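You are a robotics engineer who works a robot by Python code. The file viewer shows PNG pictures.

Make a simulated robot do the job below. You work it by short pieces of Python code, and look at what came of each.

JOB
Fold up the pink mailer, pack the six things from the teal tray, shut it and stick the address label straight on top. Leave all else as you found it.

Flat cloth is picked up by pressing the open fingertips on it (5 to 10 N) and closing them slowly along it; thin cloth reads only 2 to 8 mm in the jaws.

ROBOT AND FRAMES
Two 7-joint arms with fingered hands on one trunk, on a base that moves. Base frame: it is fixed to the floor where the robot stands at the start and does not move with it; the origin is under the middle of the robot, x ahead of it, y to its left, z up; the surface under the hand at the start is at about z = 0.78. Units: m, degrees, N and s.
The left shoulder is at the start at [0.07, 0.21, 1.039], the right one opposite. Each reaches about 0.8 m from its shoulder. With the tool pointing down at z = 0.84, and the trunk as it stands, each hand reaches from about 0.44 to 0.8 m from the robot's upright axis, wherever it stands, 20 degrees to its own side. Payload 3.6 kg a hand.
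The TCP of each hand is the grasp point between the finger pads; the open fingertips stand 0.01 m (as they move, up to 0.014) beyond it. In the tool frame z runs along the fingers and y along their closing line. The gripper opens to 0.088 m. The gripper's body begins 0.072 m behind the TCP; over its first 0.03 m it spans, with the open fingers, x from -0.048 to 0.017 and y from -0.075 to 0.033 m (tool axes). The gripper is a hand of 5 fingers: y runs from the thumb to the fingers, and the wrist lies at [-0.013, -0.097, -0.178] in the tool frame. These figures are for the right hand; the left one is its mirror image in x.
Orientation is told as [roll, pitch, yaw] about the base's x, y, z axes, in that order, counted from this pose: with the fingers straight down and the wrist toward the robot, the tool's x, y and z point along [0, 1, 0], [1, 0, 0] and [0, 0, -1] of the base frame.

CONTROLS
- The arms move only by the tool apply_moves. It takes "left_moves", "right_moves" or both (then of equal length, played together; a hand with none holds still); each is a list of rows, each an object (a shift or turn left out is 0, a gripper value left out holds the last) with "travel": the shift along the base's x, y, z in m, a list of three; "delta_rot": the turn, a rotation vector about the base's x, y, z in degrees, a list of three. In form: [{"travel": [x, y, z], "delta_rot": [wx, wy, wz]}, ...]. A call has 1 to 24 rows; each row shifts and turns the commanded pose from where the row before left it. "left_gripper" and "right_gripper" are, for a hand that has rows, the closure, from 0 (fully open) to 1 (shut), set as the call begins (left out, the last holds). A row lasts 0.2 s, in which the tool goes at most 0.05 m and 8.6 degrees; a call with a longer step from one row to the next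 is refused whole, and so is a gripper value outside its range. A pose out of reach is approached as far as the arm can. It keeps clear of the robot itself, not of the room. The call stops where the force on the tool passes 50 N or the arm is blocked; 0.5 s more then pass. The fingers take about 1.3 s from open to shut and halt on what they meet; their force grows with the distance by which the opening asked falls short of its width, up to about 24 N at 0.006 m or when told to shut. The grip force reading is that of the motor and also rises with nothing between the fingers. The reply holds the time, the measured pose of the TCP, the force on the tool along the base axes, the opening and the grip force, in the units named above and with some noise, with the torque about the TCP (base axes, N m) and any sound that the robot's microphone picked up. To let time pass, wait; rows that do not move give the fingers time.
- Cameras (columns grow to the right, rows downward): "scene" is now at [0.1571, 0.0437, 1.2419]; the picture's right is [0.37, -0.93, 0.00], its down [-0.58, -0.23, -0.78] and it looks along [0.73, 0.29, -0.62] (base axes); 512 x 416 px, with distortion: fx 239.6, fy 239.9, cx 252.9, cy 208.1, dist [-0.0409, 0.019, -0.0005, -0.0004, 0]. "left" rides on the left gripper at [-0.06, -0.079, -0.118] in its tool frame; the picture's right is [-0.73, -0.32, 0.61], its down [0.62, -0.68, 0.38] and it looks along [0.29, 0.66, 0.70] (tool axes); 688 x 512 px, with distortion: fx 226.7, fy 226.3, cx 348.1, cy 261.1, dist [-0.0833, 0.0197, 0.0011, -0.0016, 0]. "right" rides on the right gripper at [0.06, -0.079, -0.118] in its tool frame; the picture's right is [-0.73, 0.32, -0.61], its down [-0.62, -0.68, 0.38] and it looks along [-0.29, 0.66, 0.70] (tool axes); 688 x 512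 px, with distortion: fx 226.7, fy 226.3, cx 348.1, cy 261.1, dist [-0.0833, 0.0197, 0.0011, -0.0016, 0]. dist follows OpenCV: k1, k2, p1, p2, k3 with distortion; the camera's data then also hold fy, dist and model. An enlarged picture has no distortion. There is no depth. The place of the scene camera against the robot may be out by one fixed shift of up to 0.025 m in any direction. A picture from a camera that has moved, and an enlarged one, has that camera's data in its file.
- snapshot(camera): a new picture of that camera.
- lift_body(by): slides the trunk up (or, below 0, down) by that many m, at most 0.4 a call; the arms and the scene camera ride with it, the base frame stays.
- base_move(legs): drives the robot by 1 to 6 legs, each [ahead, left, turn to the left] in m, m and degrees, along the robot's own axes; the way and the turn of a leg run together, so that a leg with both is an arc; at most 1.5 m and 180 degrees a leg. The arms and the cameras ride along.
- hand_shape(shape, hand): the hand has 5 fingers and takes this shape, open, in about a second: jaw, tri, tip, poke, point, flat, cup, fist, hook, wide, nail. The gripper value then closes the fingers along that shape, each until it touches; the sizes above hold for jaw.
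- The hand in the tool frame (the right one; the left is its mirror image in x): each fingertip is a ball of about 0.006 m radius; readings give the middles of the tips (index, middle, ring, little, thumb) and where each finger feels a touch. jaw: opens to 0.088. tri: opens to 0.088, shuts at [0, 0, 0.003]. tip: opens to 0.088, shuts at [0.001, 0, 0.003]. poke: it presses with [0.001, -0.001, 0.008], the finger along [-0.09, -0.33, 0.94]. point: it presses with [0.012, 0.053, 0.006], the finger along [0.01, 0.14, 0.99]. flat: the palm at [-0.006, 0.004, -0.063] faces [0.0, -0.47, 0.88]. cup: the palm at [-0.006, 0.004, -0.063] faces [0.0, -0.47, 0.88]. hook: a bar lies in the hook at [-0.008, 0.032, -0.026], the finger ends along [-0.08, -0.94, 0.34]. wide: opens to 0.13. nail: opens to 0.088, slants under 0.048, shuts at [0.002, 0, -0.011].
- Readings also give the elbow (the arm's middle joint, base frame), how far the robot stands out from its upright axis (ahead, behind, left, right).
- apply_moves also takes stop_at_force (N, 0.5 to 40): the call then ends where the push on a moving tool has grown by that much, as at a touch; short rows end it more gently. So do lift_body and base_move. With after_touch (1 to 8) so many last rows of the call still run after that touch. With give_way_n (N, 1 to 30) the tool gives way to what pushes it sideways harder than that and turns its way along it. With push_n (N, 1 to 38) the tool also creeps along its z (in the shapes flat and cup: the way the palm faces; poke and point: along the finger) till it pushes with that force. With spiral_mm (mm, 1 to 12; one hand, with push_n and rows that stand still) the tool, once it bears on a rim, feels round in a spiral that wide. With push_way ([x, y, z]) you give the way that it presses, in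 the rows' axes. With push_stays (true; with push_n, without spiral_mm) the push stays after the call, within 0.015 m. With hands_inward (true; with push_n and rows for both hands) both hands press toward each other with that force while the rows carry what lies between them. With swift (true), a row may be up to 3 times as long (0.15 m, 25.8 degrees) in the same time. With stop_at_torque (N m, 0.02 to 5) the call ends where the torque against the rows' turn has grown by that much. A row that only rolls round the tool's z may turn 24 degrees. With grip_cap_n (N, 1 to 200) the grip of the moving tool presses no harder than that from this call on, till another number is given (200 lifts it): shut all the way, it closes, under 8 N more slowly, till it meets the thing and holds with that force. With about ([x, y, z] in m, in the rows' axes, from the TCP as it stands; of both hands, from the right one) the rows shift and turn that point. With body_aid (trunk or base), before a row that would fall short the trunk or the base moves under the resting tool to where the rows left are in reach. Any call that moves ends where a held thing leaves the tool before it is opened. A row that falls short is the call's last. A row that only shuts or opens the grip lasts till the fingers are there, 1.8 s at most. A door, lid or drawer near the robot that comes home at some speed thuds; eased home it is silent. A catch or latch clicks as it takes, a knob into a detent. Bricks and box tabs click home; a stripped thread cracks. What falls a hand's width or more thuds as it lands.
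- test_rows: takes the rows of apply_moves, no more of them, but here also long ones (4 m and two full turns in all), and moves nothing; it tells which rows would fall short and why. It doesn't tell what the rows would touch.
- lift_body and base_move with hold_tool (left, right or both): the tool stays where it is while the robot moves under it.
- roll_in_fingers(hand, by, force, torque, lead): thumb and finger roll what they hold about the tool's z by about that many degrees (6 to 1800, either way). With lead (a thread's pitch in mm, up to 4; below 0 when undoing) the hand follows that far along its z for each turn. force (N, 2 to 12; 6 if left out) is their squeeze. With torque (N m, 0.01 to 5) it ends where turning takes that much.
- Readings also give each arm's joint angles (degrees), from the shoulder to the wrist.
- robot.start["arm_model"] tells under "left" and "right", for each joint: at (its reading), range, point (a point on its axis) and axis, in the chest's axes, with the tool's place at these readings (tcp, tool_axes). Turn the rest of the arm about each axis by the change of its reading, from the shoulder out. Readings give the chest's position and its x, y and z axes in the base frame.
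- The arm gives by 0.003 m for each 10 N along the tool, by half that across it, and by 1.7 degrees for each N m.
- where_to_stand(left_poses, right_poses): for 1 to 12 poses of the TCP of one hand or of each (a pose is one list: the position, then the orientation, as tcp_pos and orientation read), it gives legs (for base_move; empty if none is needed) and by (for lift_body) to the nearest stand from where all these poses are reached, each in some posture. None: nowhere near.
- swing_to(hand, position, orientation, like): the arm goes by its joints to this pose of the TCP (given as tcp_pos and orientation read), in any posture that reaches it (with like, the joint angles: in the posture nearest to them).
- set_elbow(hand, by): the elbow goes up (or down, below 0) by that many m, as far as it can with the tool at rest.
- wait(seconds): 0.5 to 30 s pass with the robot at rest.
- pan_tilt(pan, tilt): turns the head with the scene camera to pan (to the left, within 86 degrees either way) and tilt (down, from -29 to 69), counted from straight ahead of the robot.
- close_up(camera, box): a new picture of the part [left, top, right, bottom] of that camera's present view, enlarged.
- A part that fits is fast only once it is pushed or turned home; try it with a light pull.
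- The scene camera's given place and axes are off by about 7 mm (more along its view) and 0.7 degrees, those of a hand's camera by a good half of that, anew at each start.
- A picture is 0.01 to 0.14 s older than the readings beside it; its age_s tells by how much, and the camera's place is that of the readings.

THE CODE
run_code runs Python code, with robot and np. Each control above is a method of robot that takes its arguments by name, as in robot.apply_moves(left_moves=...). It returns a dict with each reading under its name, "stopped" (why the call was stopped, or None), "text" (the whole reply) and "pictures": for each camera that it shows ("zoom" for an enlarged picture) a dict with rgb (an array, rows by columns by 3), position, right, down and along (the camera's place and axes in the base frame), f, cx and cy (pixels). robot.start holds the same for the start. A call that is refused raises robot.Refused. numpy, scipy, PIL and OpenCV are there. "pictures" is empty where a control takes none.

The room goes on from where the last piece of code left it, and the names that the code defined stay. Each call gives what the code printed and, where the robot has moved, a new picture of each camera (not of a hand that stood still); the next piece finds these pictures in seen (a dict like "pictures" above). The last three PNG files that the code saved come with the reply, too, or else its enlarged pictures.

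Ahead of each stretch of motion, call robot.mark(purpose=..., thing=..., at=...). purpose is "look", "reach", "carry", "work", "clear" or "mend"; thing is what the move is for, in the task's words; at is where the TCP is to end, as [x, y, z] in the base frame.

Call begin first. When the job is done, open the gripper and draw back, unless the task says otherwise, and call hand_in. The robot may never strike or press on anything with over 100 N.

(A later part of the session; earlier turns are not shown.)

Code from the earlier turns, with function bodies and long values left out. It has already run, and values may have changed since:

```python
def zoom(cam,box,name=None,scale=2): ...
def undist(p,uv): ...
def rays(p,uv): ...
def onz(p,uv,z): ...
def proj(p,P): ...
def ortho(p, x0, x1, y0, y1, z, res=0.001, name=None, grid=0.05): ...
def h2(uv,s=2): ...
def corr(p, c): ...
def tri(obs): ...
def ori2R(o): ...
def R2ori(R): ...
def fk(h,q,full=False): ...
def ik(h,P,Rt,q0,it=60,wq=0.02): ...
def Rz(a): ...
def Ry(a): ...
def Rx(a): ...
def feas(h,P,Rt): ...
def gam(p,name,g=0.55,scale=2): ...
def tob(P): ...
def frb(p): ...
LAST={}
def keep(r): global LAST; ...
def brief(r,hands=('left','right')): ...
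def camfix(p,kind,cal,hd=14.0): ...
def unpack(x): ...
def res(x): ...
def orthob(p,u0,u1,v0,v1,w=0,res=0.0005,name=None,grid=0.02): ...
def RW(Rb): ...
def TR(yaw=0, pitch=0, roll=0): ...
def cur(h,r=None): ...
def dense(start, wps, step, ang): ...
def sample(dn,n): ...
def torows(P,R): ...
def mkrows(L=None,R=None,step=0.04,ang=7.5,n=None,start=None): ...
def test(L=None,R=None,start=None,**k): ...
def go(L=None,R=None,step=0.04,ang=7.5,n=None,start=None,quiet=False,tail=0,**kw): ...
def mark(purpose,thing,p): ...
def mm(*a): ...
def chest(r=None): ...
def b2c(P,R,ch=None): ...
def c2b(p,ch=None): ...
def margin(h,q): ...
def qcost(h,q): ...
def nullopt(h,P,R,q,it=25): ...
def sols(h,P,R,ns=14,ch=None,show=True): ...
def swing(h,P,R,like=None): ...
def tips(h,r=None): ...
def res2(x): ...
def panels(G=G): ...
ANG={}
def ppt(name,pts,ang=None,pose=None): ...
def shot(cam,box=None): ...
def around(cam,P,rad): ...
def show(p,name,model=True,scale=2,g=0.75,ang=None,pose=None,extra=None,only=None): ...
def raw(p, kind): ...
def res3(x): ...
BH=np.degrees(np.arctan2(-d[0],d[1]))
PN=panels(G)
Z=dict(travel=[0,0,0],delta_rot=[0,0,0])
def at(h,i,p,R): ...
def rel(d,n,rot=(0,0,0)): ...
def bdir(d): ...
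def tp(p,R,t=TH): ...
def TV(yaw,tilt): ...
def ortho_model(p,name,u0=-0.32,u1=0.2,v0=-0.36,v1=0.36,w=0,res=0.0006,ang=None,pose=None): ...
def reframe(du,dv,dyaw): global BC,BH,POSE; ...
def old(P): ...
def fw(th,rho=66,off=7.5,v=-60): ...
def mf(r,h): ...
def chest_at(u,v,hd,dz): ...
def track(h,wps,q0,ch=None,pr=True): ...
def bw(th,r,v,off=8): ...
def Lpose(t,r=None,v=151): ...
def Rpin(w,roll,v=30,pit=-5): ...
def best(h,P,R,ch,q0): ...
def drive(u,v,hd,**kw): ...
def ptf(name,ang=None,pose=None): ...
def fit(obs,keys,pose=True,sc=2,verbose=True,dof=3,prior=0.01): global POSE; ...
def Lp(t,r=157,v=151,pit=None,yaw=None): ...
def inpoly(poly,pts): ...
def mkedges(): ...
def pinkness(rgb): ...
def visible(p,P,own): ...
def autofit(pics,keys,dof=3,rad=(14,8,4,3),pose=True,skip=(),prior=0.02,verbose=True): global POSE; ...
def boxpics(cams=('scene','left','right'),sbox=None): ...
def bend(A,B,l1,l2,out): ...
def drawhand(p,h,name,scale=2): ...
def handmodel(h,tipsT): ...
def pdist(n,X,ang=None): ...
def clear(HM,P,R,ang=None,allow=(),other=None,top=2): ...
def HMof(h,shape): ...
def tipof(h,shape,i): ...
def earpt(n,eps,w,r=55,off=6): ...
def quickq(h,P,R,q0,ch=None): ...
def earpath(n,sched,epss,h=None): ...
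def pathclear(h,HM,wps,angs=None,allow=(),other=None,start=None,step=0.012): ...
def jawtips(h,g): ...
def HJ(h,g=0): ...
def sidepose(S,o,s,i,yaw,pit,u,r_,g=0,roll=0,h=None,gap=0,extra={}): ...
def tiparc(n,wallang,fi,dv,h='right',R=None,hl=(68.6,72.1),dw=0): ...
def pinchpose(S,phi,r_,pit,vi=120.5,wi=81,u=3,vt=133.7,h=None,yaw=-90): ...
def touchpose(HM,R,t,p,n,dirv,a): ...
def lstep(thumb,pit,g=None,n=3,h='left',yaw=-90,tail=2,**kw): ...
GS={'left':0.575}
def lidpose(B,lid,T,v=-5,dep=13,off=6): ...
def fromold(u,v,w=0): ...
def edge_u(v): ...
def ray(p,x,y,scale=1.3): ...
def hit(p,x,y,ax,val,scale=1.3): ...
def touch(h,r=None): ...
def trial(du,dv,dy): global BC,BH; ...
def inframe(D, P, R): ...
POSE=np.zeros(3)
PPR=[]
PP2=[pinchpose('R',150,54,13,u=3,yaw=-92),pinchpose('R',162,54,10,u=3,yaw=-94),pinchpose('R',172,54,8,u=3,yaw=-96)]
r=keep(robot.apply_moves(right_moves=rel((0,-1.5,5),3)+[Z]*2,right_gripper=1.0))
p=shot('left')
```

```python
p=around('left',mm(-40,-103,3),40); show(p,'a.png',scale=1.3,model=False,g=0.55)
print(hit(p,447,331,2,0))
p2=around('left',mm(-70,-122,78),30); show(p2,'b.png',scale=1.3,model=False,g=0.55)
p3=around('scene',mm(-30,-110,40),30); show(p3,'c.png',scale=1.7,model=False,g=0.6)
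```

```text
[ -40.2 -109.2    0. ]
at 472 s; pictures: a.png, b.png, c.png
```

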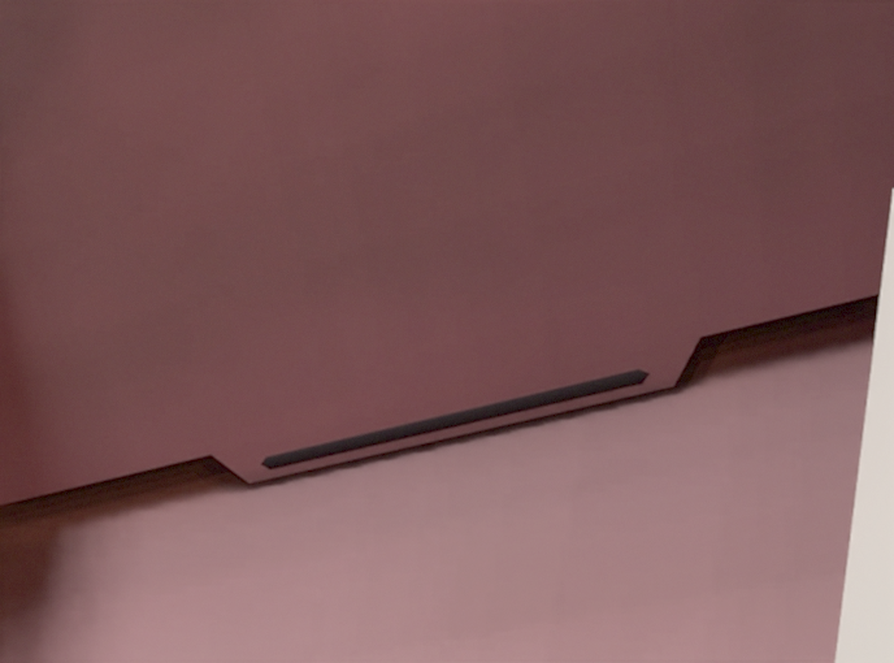

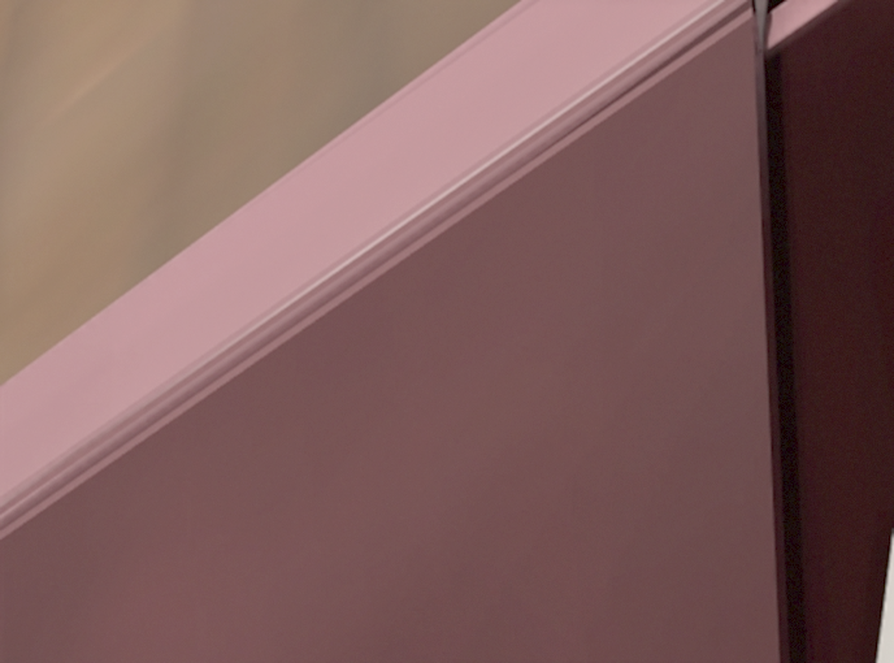

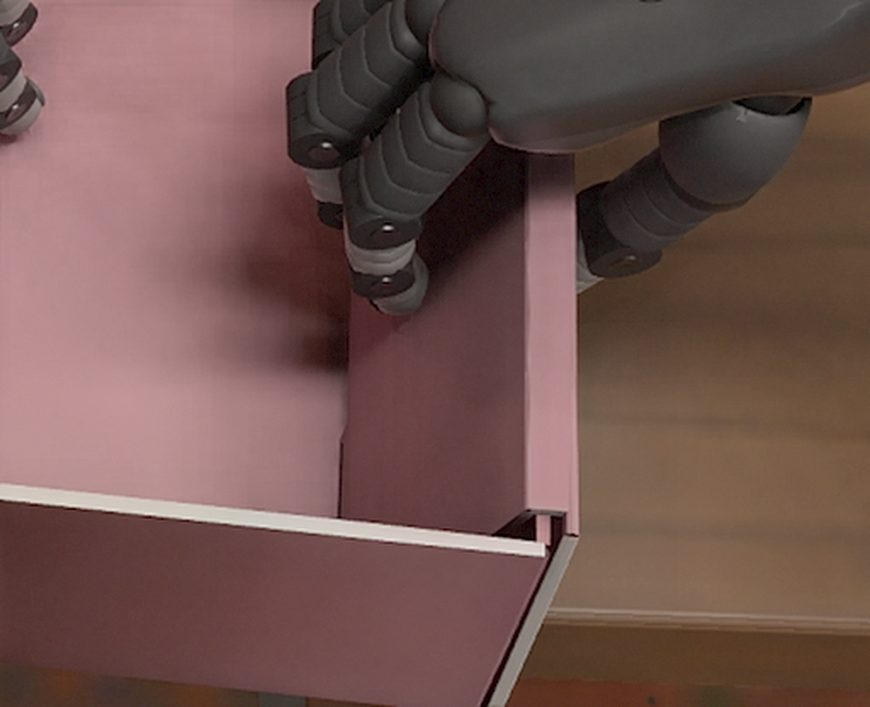

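```python
ANG.update(oR=89.5,sR=90,iR=76,F=88,B=88)
P,R=cur('right')
HRn=handmodel('right',LAST['right_fingertips'])
for pit in (8,4,2):
  for w_ in (35,26,23,20):
    print(pit,w_,clear(HRn,mm(-3,-119.5,w_),TR(96,pit),allow=[(n,'iR') for n in ['t0','t1','t2','t3']]+[('t4','*')],top=3))
```

```text
8 35 [(1, 'f3', 'iR'), (4, 'f3', 'sR'), (8, 'f3', 'eBR')]
8 26 [(-1, 'f3', 'iR'), (3, 'f3', 'sR'), (7, 'f3', 'eBR')]
8 23 [(-2, 'f3', 'iR'), (2, 'palm', 'sR'), (5, 'palm', 'oR')]
8 20 [(-2, 'f3', 'iR'), (-1, 'palm', 'sR'), (2, 'palm', 'oR')]
4 35 [(3, 'f3', 'iR'), (7, 'f3', 'sR'), (8, 'f4', 'oR')]
4 26 [(1, 'f3', 'iR'), (6, 'palm', 'sR'), (8, 'thenar', 'oR')]
4 23 [(0, 'f3', 'iR'), (3, 'palm', 'sR'), (7, 'palm', 'oR')]
4 20 [(-1, 'f3', 'iR'), (1, 'palm', 'sR'), (4, 'palm', 'oR')]
2 35 [(4, 'f3', 'iR'), (8, 'f3', 'sR'), (8, 'f4', 'oR')]
2 26 [(2, 'f3', 'iR'), (6, 'thenar', 'oR'), (7, 'palm', 'sR')]
2 23 [(1, 'f3', 'iR'), (4, 'palm', 'sR'), (6, 'thenar', 'oR')]
2 20 [(0, 'f3', 'iR'), (1, 'palm', 'sR'), (5, 'palm', 'oR')]
at 472 s; pictures: none, as the robot has not moved
```

```python
r=keep(robot.apply_moves(right_moves=[Z],grip_cap_n=6))
r=go(R=[(mm(-3,-117.3,22),TR(96,3))],n=3,tail=1,stop_at_force=14); print(touch('right'))
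P,R=cur('right'); th=tips('right')[4]; tt=np.array(LAST['right_fingertips'][4])
R2=TR(96,10)
r=keep(robot.apply_moves(right_moves=[Z]*2,grip_cap_n=200)); print(r['right_opening'],r['right_finger_force'],r.get('heard'))
brief(r,['right']); print(touch('right'))
p=shot('left'); show(p,'b.png',scale=1.5,model=False)
```

```text
t 476.7 stopped: None base [-0.2094, 0.4237, 18.6]
  right uvw [  -5.  -118.1   28. ] ori [-0.7, -3.1, 107.9] F [-0.1  3.5 12.5] open 0.0212 grip 6.1 q [67.5, 41.2, -102.2, 84.3, -62.9, 37.4, 110.0]
    left_still pressing with : 28
    left_touch : [None, [0.0078, 0.0526, 0.0087], None, None, [-0.0027, -0.0541, 0.0062]]
    right_touch : [[0.0047, 0.0143, 0.0037], [-0.0085, 0.012, 0.0031], [-0.0214, 0.0112, 0.0008], None, [-0.0013, -0.0115, 0.0035]]
    right joints allow a turn about the tool's z of : [20.0, -270.0]
[[-11.1, -104.2, 25.0], [2.3, -105.1, 25.6], [15.1, -104.8, 28.0], None, [-2.5, -129.2, 23.9]]
0.0183 24.0 None
t 477.9 stopped: None base [-0.2095, 0.4237, 18.6]
  right uvw [  -5.5 -118.    27.4] ori [-0.5, -3.0, 108.0] F [ 0.5 -0.3 12. ] open 0.0183 grip 24.0 q [67.4, 41.2, -102.2, 84.3, -62.9, 37.5, 109.8]
    left_mean force : [1.4, -0.48, 27.32]
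    left_still pressing with : 28
    left_touch : [None, [0.0068, 0.0528, 0.0084], None, None, [-0.0035, -0.0547, 0.0065]]
    right_mean force : [0.42, 1.99, 11.89]
    right_touch : [[0.0034, 0.0124, 0.0029], [-0.0082, 0.012, 0.0032], [-0.0217, 0.0091, -0.0001], None, [-0.0006, -0.0107, 0.0017]]
    right joints allow a turn about the tool's z of : [20.0, -270.0]
[[-10.1, -105.9, 25.1], [1.4, -105.1, 24.9], [15.1, -106.7, 28.1], None, [-3.8, -128.5, 25.1]]
at 479 s; pictures: scene, right, b.png
```

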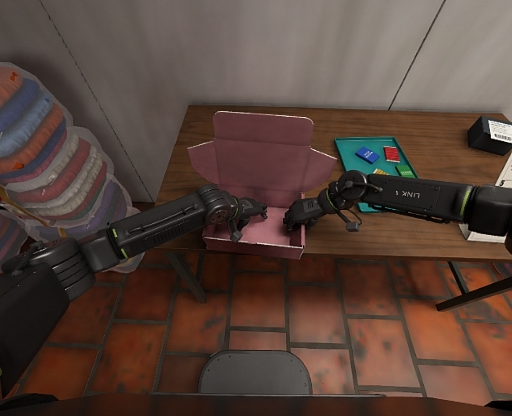

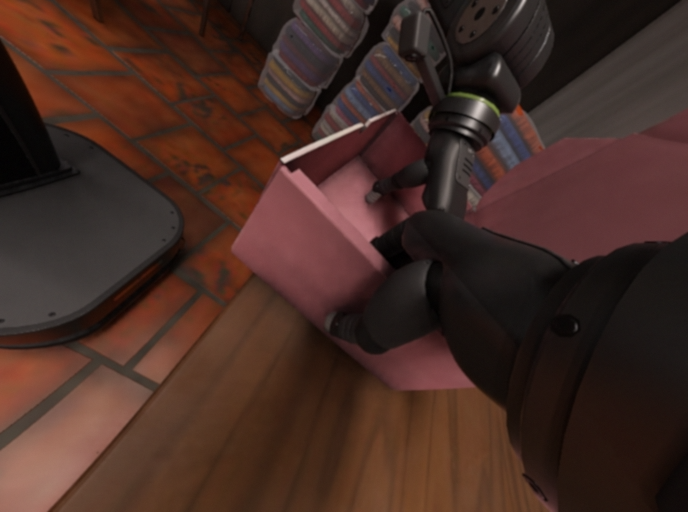

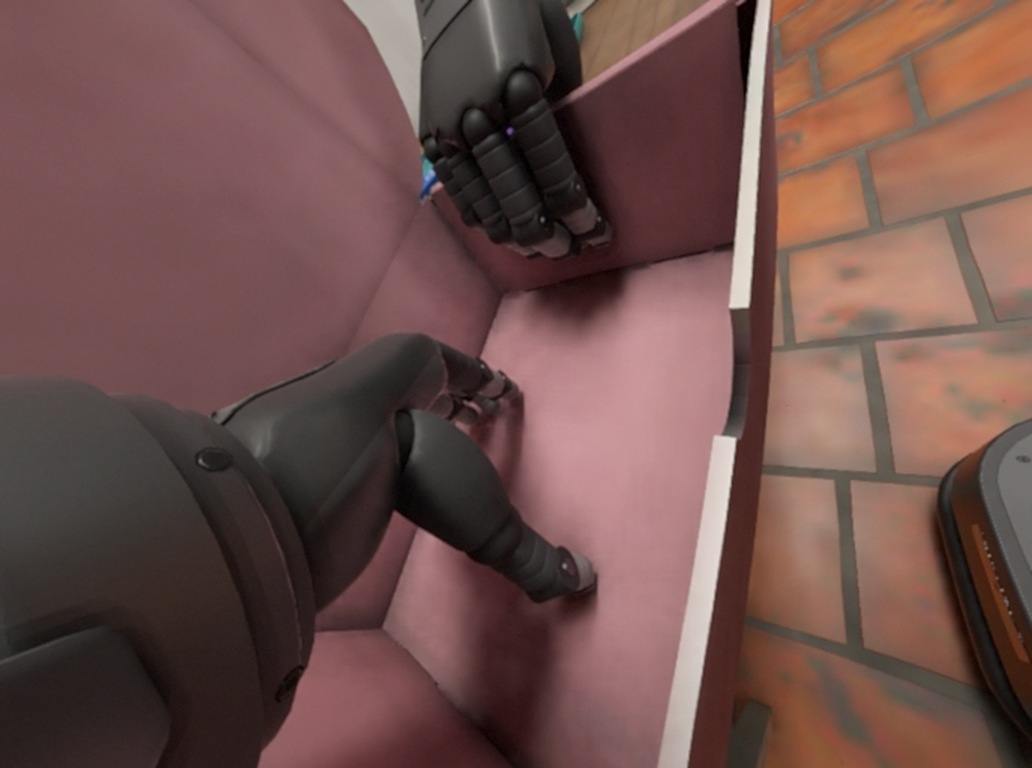

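```python
r=keep(robot.apply_moves(right_moves=rel((0,-1.5,8),4,(6,0,0))+[Z]*2))
brief(r,['right']); print(touch('right'))
p=shot('left'); show(p,'b.png',scale=1.5,model=False)
```

```text
t 482.4 stopped: None base [-0.2095, 0.4237, 18.6]
  right uvw [  -5.1 -123.3   28. ] ori [-1.1, -8.5, 108.1] F [ 0.7 -5.9 -0.5] open 0.0103 grip 23.9 q [62.7, 43.5, -96.7, 83.3, -56.8, 38.6, 100.6]
    left_mean force : [-0.36, 1.05, 28.38]
    left_still pressing with : 28
    left_touch : [None, [0.0074, 0.0517, 0.0098], None, None, [-0.0037, -0.0548, 0.0062]]
    right_mean force : [1.9, -5.39, 0.05]
    right_touch : [[0.0066, 0.0059, 0.0028], [-0.0095, 0.0039, -0.0003], None, None, [-0.0005, -0.0047, 0.002]]
    right joints allow a turn about the tool's z of : [20.0, -260.0]
[[-12.2, -117.8, 25.9], [4.0, -118.5, 29.0], None, None, [-4.1, -127.6, 25.3]]
at 483 s; pictures: scene, right, b.png
```

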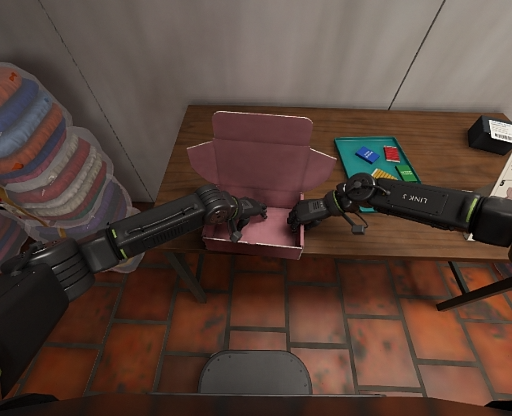

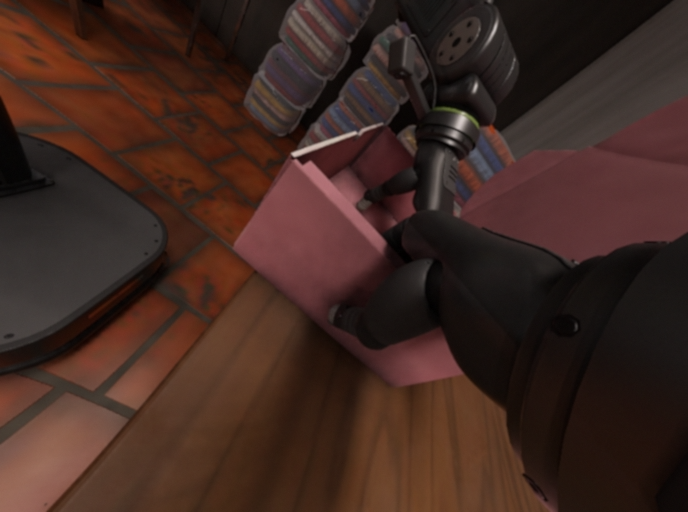

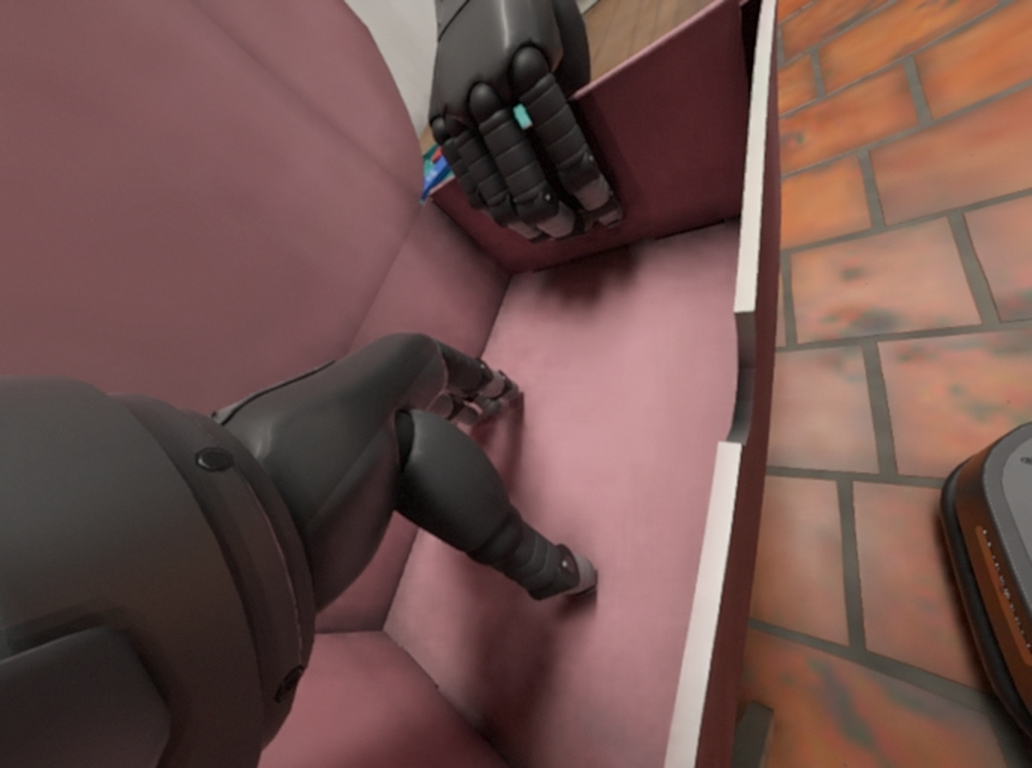

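```python
mark('work','right inner wall: press it down into the slots',cur('right')[0])
r=keep(robot.apply_moves(right_moves=rel((0,-2.5,-5),4,(-7,0,0))+[Z]*2))
brief(r,['right']); print(touch('right'))
p=around('left',mm(-40,-118,3),40); show(p,'a.png',scale=1.3,model=False,g=0.55)
p3=around('scene',mm(-30,-110,40),30); show(p3,'c.png',scale=1.7,model=False,g=0.6)
```

```text
t 485.2 stopped: None base [-0.2095, 0.4237, 18.6]
  right uvw [  -4.2 -124.    26.7] ori [-0.6, -2.2, 107.8] F [ 2.6 -1.3  3.7] open 0.0097 grip 23.7 q [68.0, 41.7, -102.9, 84.9, -63.9, 37.4, 110.9]
    left_mean force : [-0.89, -0.04, 29.2]
    left_still pressing with : 28
    left_touch : [None, [0.0068, 0.0519, 0.0108], None, None, [-0.0029, -0.0545, 0.0057]]
    right_mean force : [2.87, -0.65, 3.69]
    right_touch : [[0.0061, 0.0065, 0.0016], [-0.0087, 0.0045, 0.0013], [-0.0221, 0.0031, -0.0008], None, [-0.0016, -0.0047, 0.0017]]
    right joints allow a turn about the tool's z of : [20.0, -280.0]
[[-10.9, -118.1, 25.2], [4.0, -118.6, 25.6], [17.5, -118.7, 27.8], None, [-2.1, -128.4, 24.8]]
at 488 s; pictures: scene, right, a.png, c.png
```

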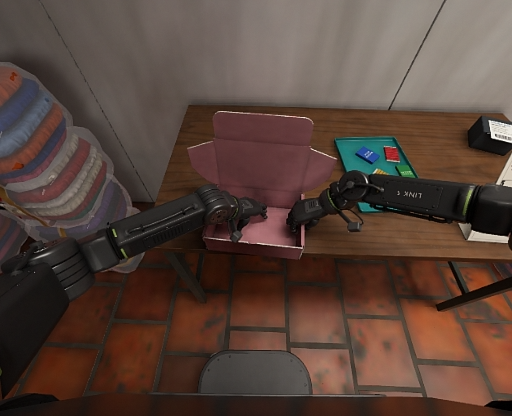

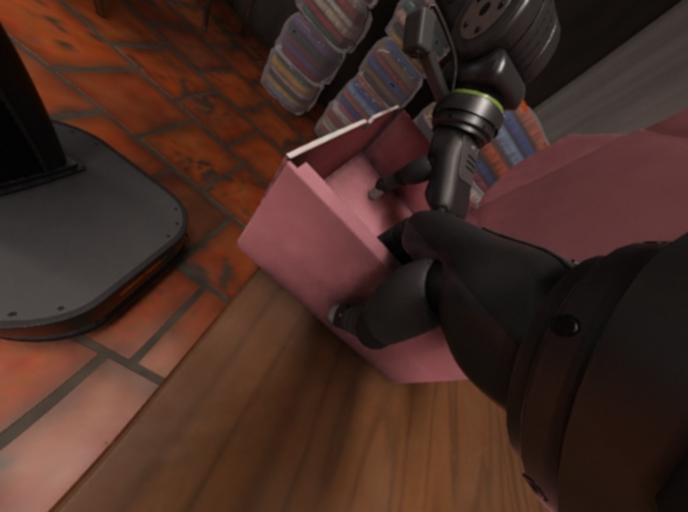

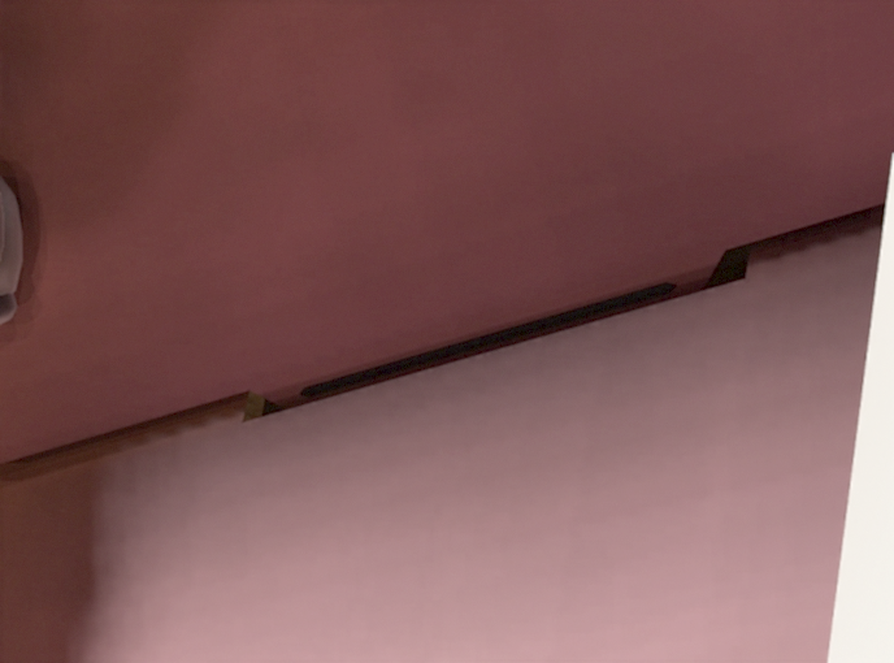

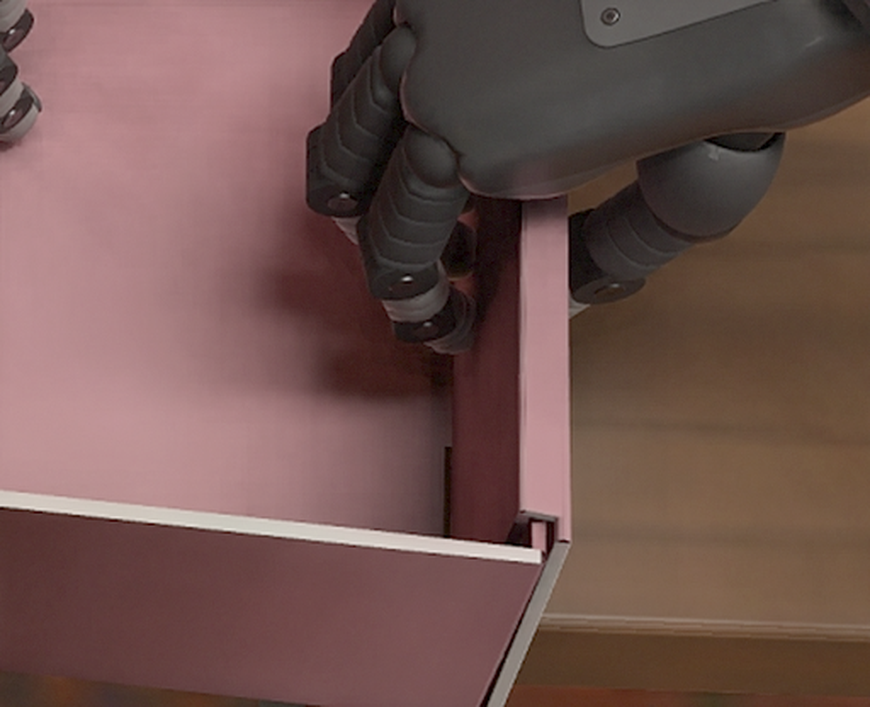

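```python
r=keep(robot.apply_moves(right_moves=[Z],grip_cap_n=8))
r=keep(robot.apply_moves(right_moves=rel((0,0,-20),10)+[Z]*2,stop_at_force=32))
brief(r,['right']); print(touch('right'),r['right_moment'])
p=around('left',mm(-40,-118,3),40); show(p,'a.png',scale=1.3,model=False,g=0.55)
p3=around('scene',mm(-30,-110,40),30); show(p3,'c.png',scale=1.7,model=False,g=0.6)
```

```text
t 493.2 stopped: None base [-0.2095, 0.4237, 18.6]
  right uvw [  -5.8 -124.8   10.3] ori [-0.5, -2.2, 108.0] F [ 0.6  0.3 12.1] open 0.0073 grip 8.1 q [65.8, 40.4, -102.4, 82.1, -63.4, 37.0, 108.6]
    left_mean force : [0.86, -0.11, 28.06]
    left_still pressing with : 28
    left_touch : [None, [0.0062, 0.0527, 0.0093], None, None, [-0.0035, -0.0529, 0.0068]]
    right_mean force : [0.01, 0.19, 12.13]
    right_touch : [[0.0047, 0.0052, 0.0019], [-0.0096, 0.0045, 0.0017], [-0.0219, 0.0029, -0.0019], None, [-0.0001, -0.0047, 0.002]]
    right joints allow a turn about the tool's z of : [20.0, -270.0]
    heard : click, click
[[-11.0, -120.0, 8.5], [3.3, -119.2, 8.8], [15.7, -119.7, 12.5], None, [-5.2, -129.4, 8.1]] [-0.06, -0.01, -0.02]
at 496 s; pictures: scene, right, a.png, c.png
```

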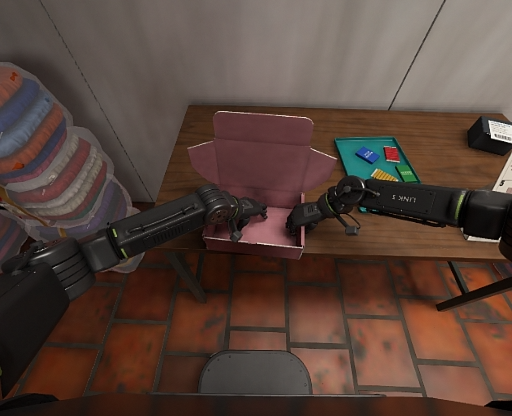

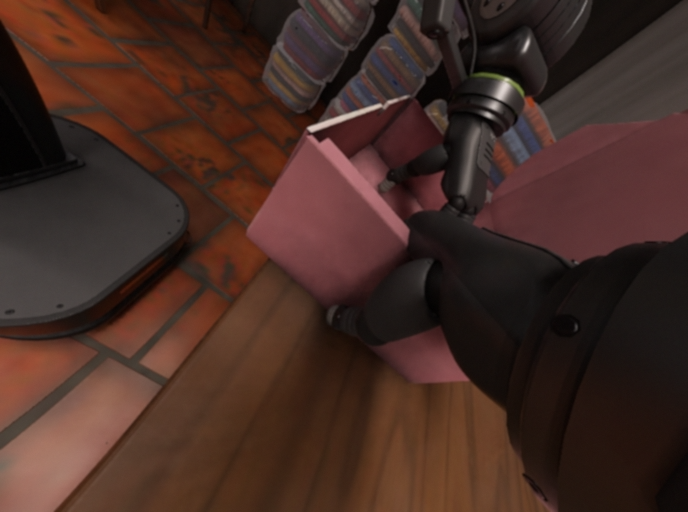

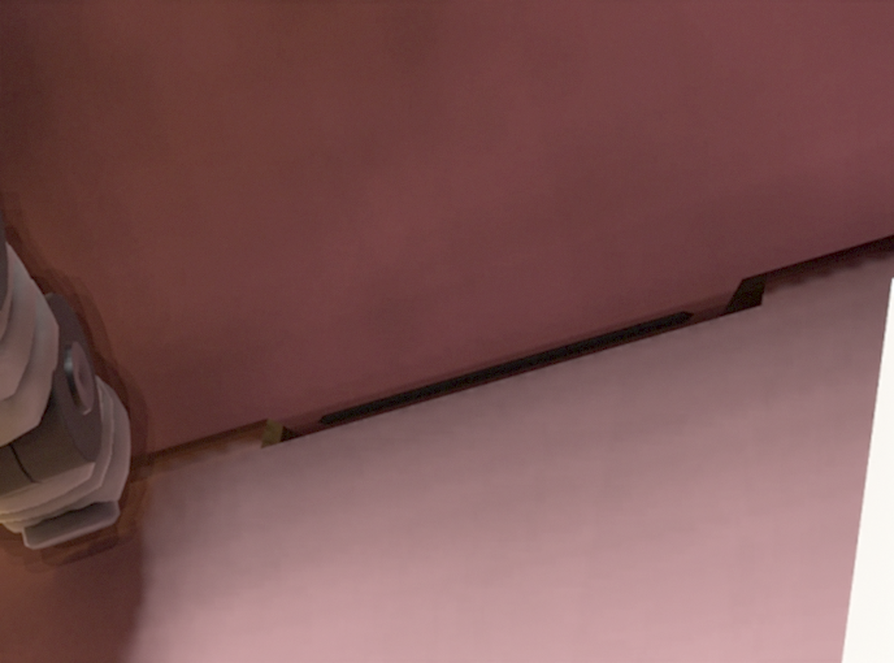

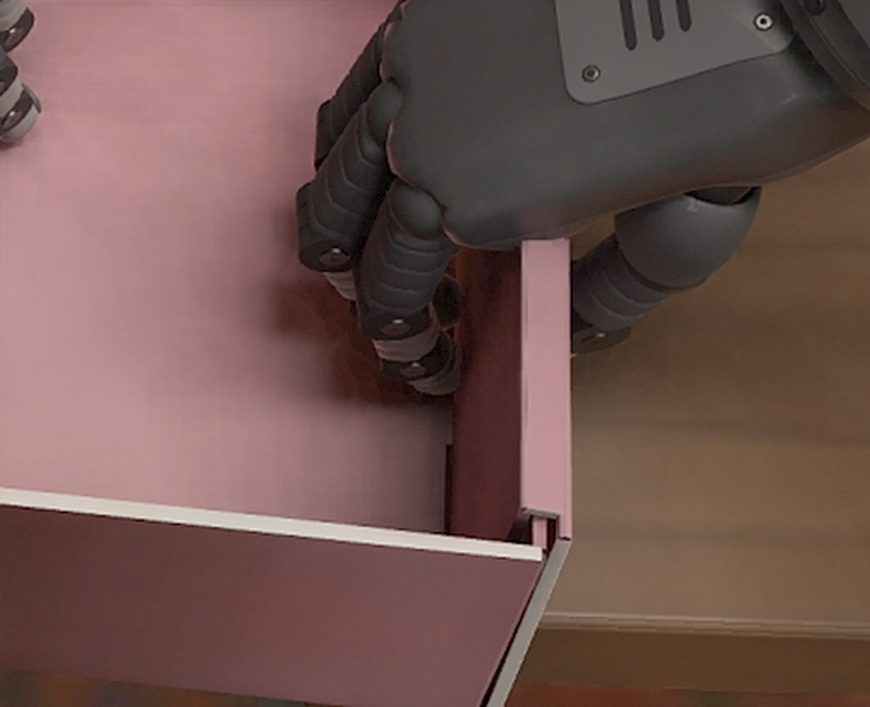

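```python
ANG.update(oR=90,sR=82,iR=98,F=87,B=88)
print('now old centre',old(mm(0,0,0))*1000,BH,'robot old',old(tob(np.array([-0.2095,0.4237,0.78])))*1000)
c=fromold(-100,-15)*1000; D=(c[0],c[1],16.5-BH); print(D)
PR,RR=cur('right'); PR=PR+mm(0,0,1)
WR=[inframe(tuple(np.array(D)*f),PR,RR) for f in (0.33,0.66,1)]
PL,RL=cur('left')
WL0=[(PL+mm(0,0,50),TR(-45)),(mm(-15,40,115),TR(-45))]
WL=[(mm(-90,170,165),TR(-45,5)),(mm(-160,310,170),TR(-40,10))]
test(L=WL0+WL,R=WR)
print(PN['fL'],PN['T'],PN['lid'],PN['B'])
```

```text
now old centre [-180.80398012  -16.07506146    0.        ] 11.984832804436161 robot old [-672.26134437  -49.36894185   -2.7392644 ]
(np.float64(80.63427330047219), np.float64(5.3434941320142055), np.float64(4.515167195563839))
every row is in reach
left fingertips at the last pose, as now bent (base frame): [[0.073, 0.826, 0.943], [0.081, 0.838, 0.943], [0.088, 0.85, 0.946], [0.09, 0.864, 0.961], [-0.01, 0.875, 0.931]]
right fingertips at the last pose, as now bent (base frame): [[0.355, 0.491, 0.787], [0.368, 0.496, 0.788], [0.382, 0.5, 0.791], [0.393, 0.504, 0.801], [0.367, 0.476, 0.787]]
('lid', (0, 115), (1, 0), [(163, 115), (166, 127), (174, 141), (189, 156), (208, 170), (229.5, 183.3), (287.5, 183.3), (312, 115)]) ('lid', (319, 0), (0, -1), [(319, 109.5), (377, 109.5), (390, 104), (395, 91), (395, -91), (390, -104), (377, -109.5), (319, -109.5)]) ('B', (160, 0), (0, -1), [(160, 115), (319, 115), (319, -115), (160, -115)]) ('base', (81.3, 0), (0, -1), [(81.3, 122.8), (160, 122.8), (160, -122.8), (81.3, -122.8)])
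at 498 s; pictures: scene
```

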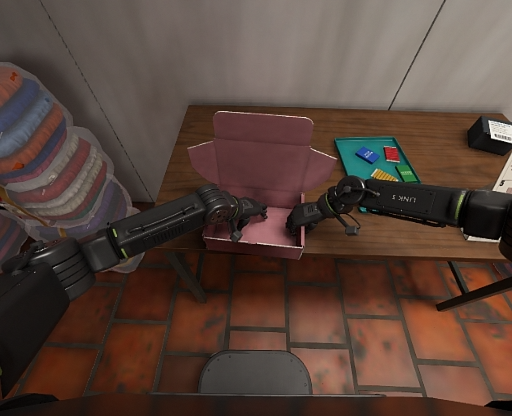

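```python
mark('clear','mailer floor',WL[-1][0])
rows,n=mkrows(L=WL0,step=0.035)
r=keep(robot.apply_moves(left_moves=rows['left_moves'],right_moves=rel((0,0,4.5),n),grip_cap_n=16)); brief(r)
PR,RR=cur('right')
WR=[inframe(tuple(np.array(D)*f),PR,RR) for f in (0.33,0.66,1)]
mark('carry','pink mailer: slide it onto the table',WR[-1][0])
r=go(L=WL,R=WR,step=0.035)
reframe(*D)
pics=boxpics(sbox=[150,60,400,263])
ANG.update(F=87,B=88,lid=1,T=6,fL=7,fR=0)
autofit(pics,['F','B','lid','T','fL','fR'],3,prior=0.05,skip=('sL','iL','sR','iR','eFL','eFR','eBL','eBR'))
show(pics[0],'a.png'); show(pics[1],'b.png',scale=1.5)
```

```text
t 499.8 stopped: None base [-0.2095, 0.4237, 18.6]
  left uvw [-21.6  38.2 104.3] ori [-0.2, 1.6, -33.1] F [0.1 0.1 0. ] open 0.0872 grip 0.0 q [47.6, 37.1, -67.0, 107.7, 50.1, -59.9, 12.8]
  right uvw [  -4.8 -122.8   10.5] ori [-0.2, -1.9, 108.0] F [-1.4 -1.   4.4] open 0.0064 grip 16.0 q [66.3, 40.4, -102.7, 82.5, -63.5, 37.3, 109.2]
    right_touch : [[0.005, 0.0056, 0.0032], [-0.0091, 0.0038, 0.002], [-0.0234, 0.0029, -0.0019], None, [-0.0013, -0.0046, 0.002]]
    left joints allow a turn about the tool's z of : [120.0, -40.0]
    right joints allow a turn about the tool's z of : [20.0, -270.0]
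t 502.4 stopped: None base [-0.2095, 0.4237, 18.6]
  left uvw [-156.8  314.3  165.2] ori [-0.4, -10.2, -27.6] F [-0.  -0.2  1. ] open 0.0851 grip 0.0 q [38.1, 101.6, -69.9, 122.9, 128.5, -20.1, -60.4]
  right uvw [  85.  -116.4   10.2] ori [0.1, -1.6, 112.5] F [-2.7  0.3  5.2] open 0.0065 grip 16.0 q [64.6, 23.0, -93.7, 45.0, -53.7, 57.5, 87.9]
    right_touch : [[0.0048, 0.0058, 0.0039], [-0.0092, 0.0043, 0.0007], [-0.0224, 0.003, -0.0022], None, [-0.0005, -0.0041, 0.0025]]
    left joints allow a turn about the tool's z of : [80.0, -10.0]
    right joints allow a turn about the tool's z of : [40.0, -10.0]
pose [1.1 1.9 0.5] {'F': (86.7, 95), 'B': (87.2, 3), 'lid': (-0.8, 15), 'T': (6.9, 92), 'fL': (5.3, 98), 'fR': (-1.6, 68)} med px 0.6 n 458
at 502 s; pictures: scene, right, left, a.png, b.png
```

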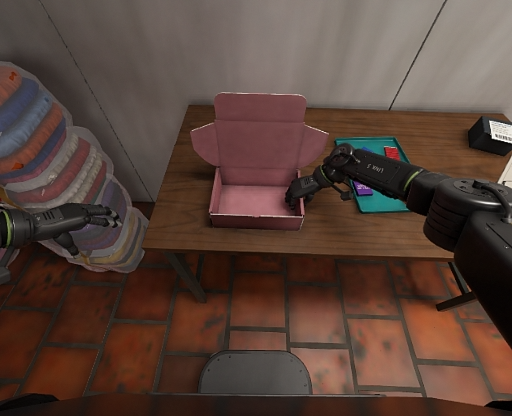

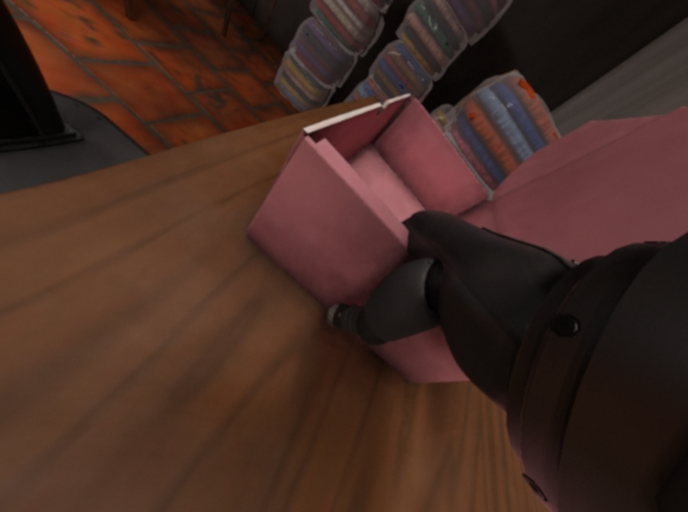

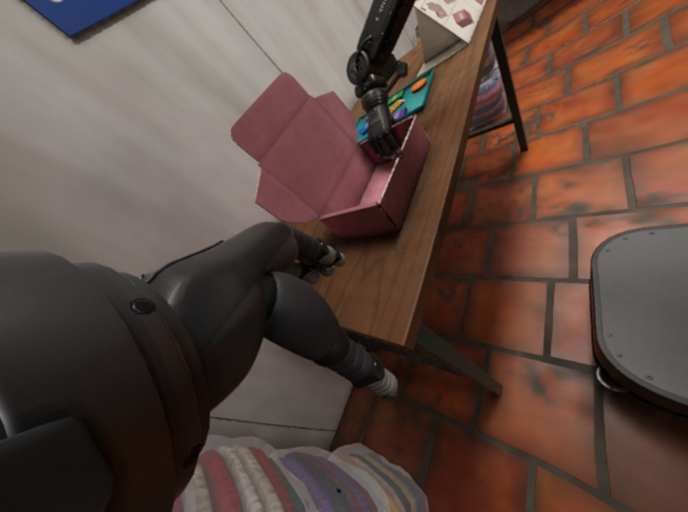

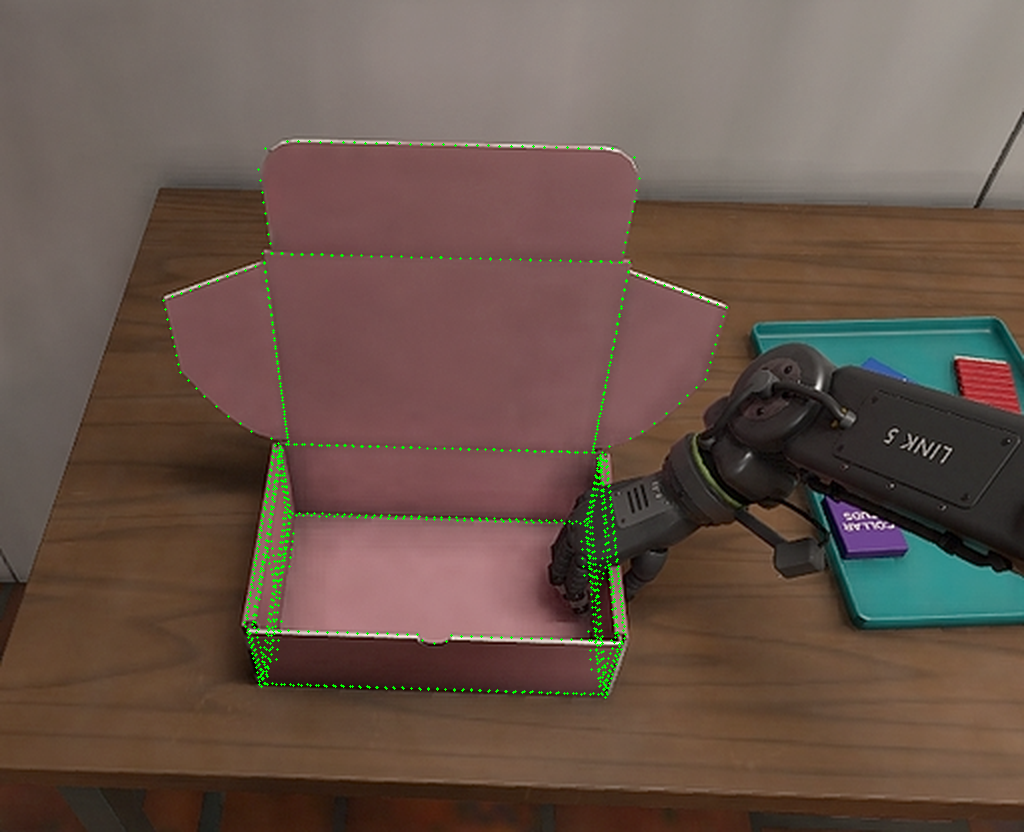

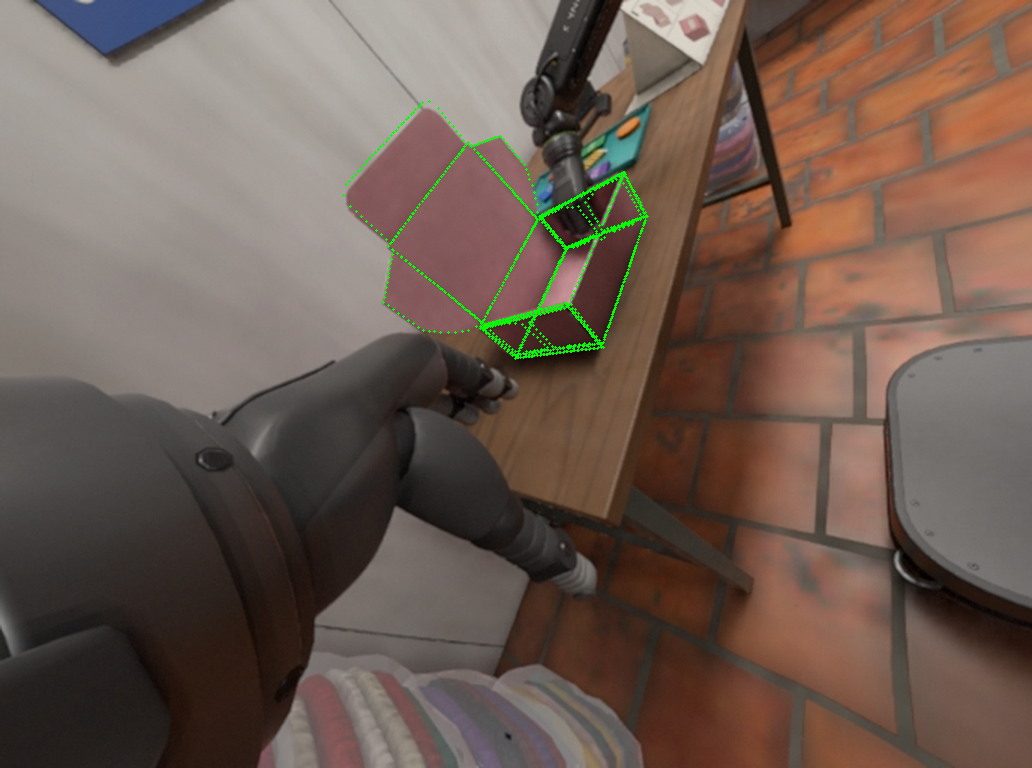

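```python
reframe(*POSE[:3])
PR,RR=cur('right')
W=[(PR+mm(0,0,45),RR),(PR+mm(-5,-5,95),TR(90,3)),(mm(-50,-165,150),TR(60,3)),(mm(-100,-220,160),TR(30,0))]
print(pathclear('right',HJ('right',0.5),W[1:],start=W[0]))
mark('clear','right wall of the mailer',W[-1][0])
r=keep(robot.apply_moves(right_moves=[Z]*2,right_gripper=0.45))
r=go(R=W,step=0.04)
ps=shot('scene',[310,110,470,240]); pr=shot('right')
show(ps,'a.png',model=False); show(pr,'b.png',scale=1.5)
pics=boxpics(sbox=[150,60,400,263])
autofit(pics,['F','B','lid','T','fL','fR'],3,prior=0.05,skip=('sL','iL','sR','iR','eFL','eFR','eBL','eBR'))
show(pics[0],'c.png',model=False)
```

```text
[((12, 'f0', 'iR'), (np.float64(-9.0), np.float64(-125.0), np.float64(67.0))), ((12, 'f0', 'iR'), (np.float64(-7.0), np.float64(-124.0), np.float64(55.0))), ((13, 't0', 'iR'), (np.float64(-10.0), np.float64(-126.0), np.float64(78.0)))]
t 509.2 stopped: None base [-0.2095, 0.4237, 18.6]
  right uvw [ -88.1 -207.6  153.5] ori [-0.4, -1.5, 54.9] F [ 0.7 -0.2  0. ] open 0.0485 grip 0.1 q [14.8, 35.1, -12.1, 117.4, -132.2, 80.5, 172.6]
    right hand out of reach, approached as far as the arm can : row 11 (row 11: joint 6, 7 at its end (1 is at the shoulder); short by 0.017 m and 7.0 degrees)
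    right joints allow a turn about the tool's z of : [0.0, -140.0]
pose [-0.4 -1.5 -0.3] {'F': (86.1, 86), 'B': (87.1, 3), 'lid': (-2.3, 13), 'T': (10.8, 122), 'fL': (8.3, 98), 'fR': (0.1, 85)} med px 0.71 n 499
at 509 s; pictures: scene, right, a.png, b.png, c.png
```

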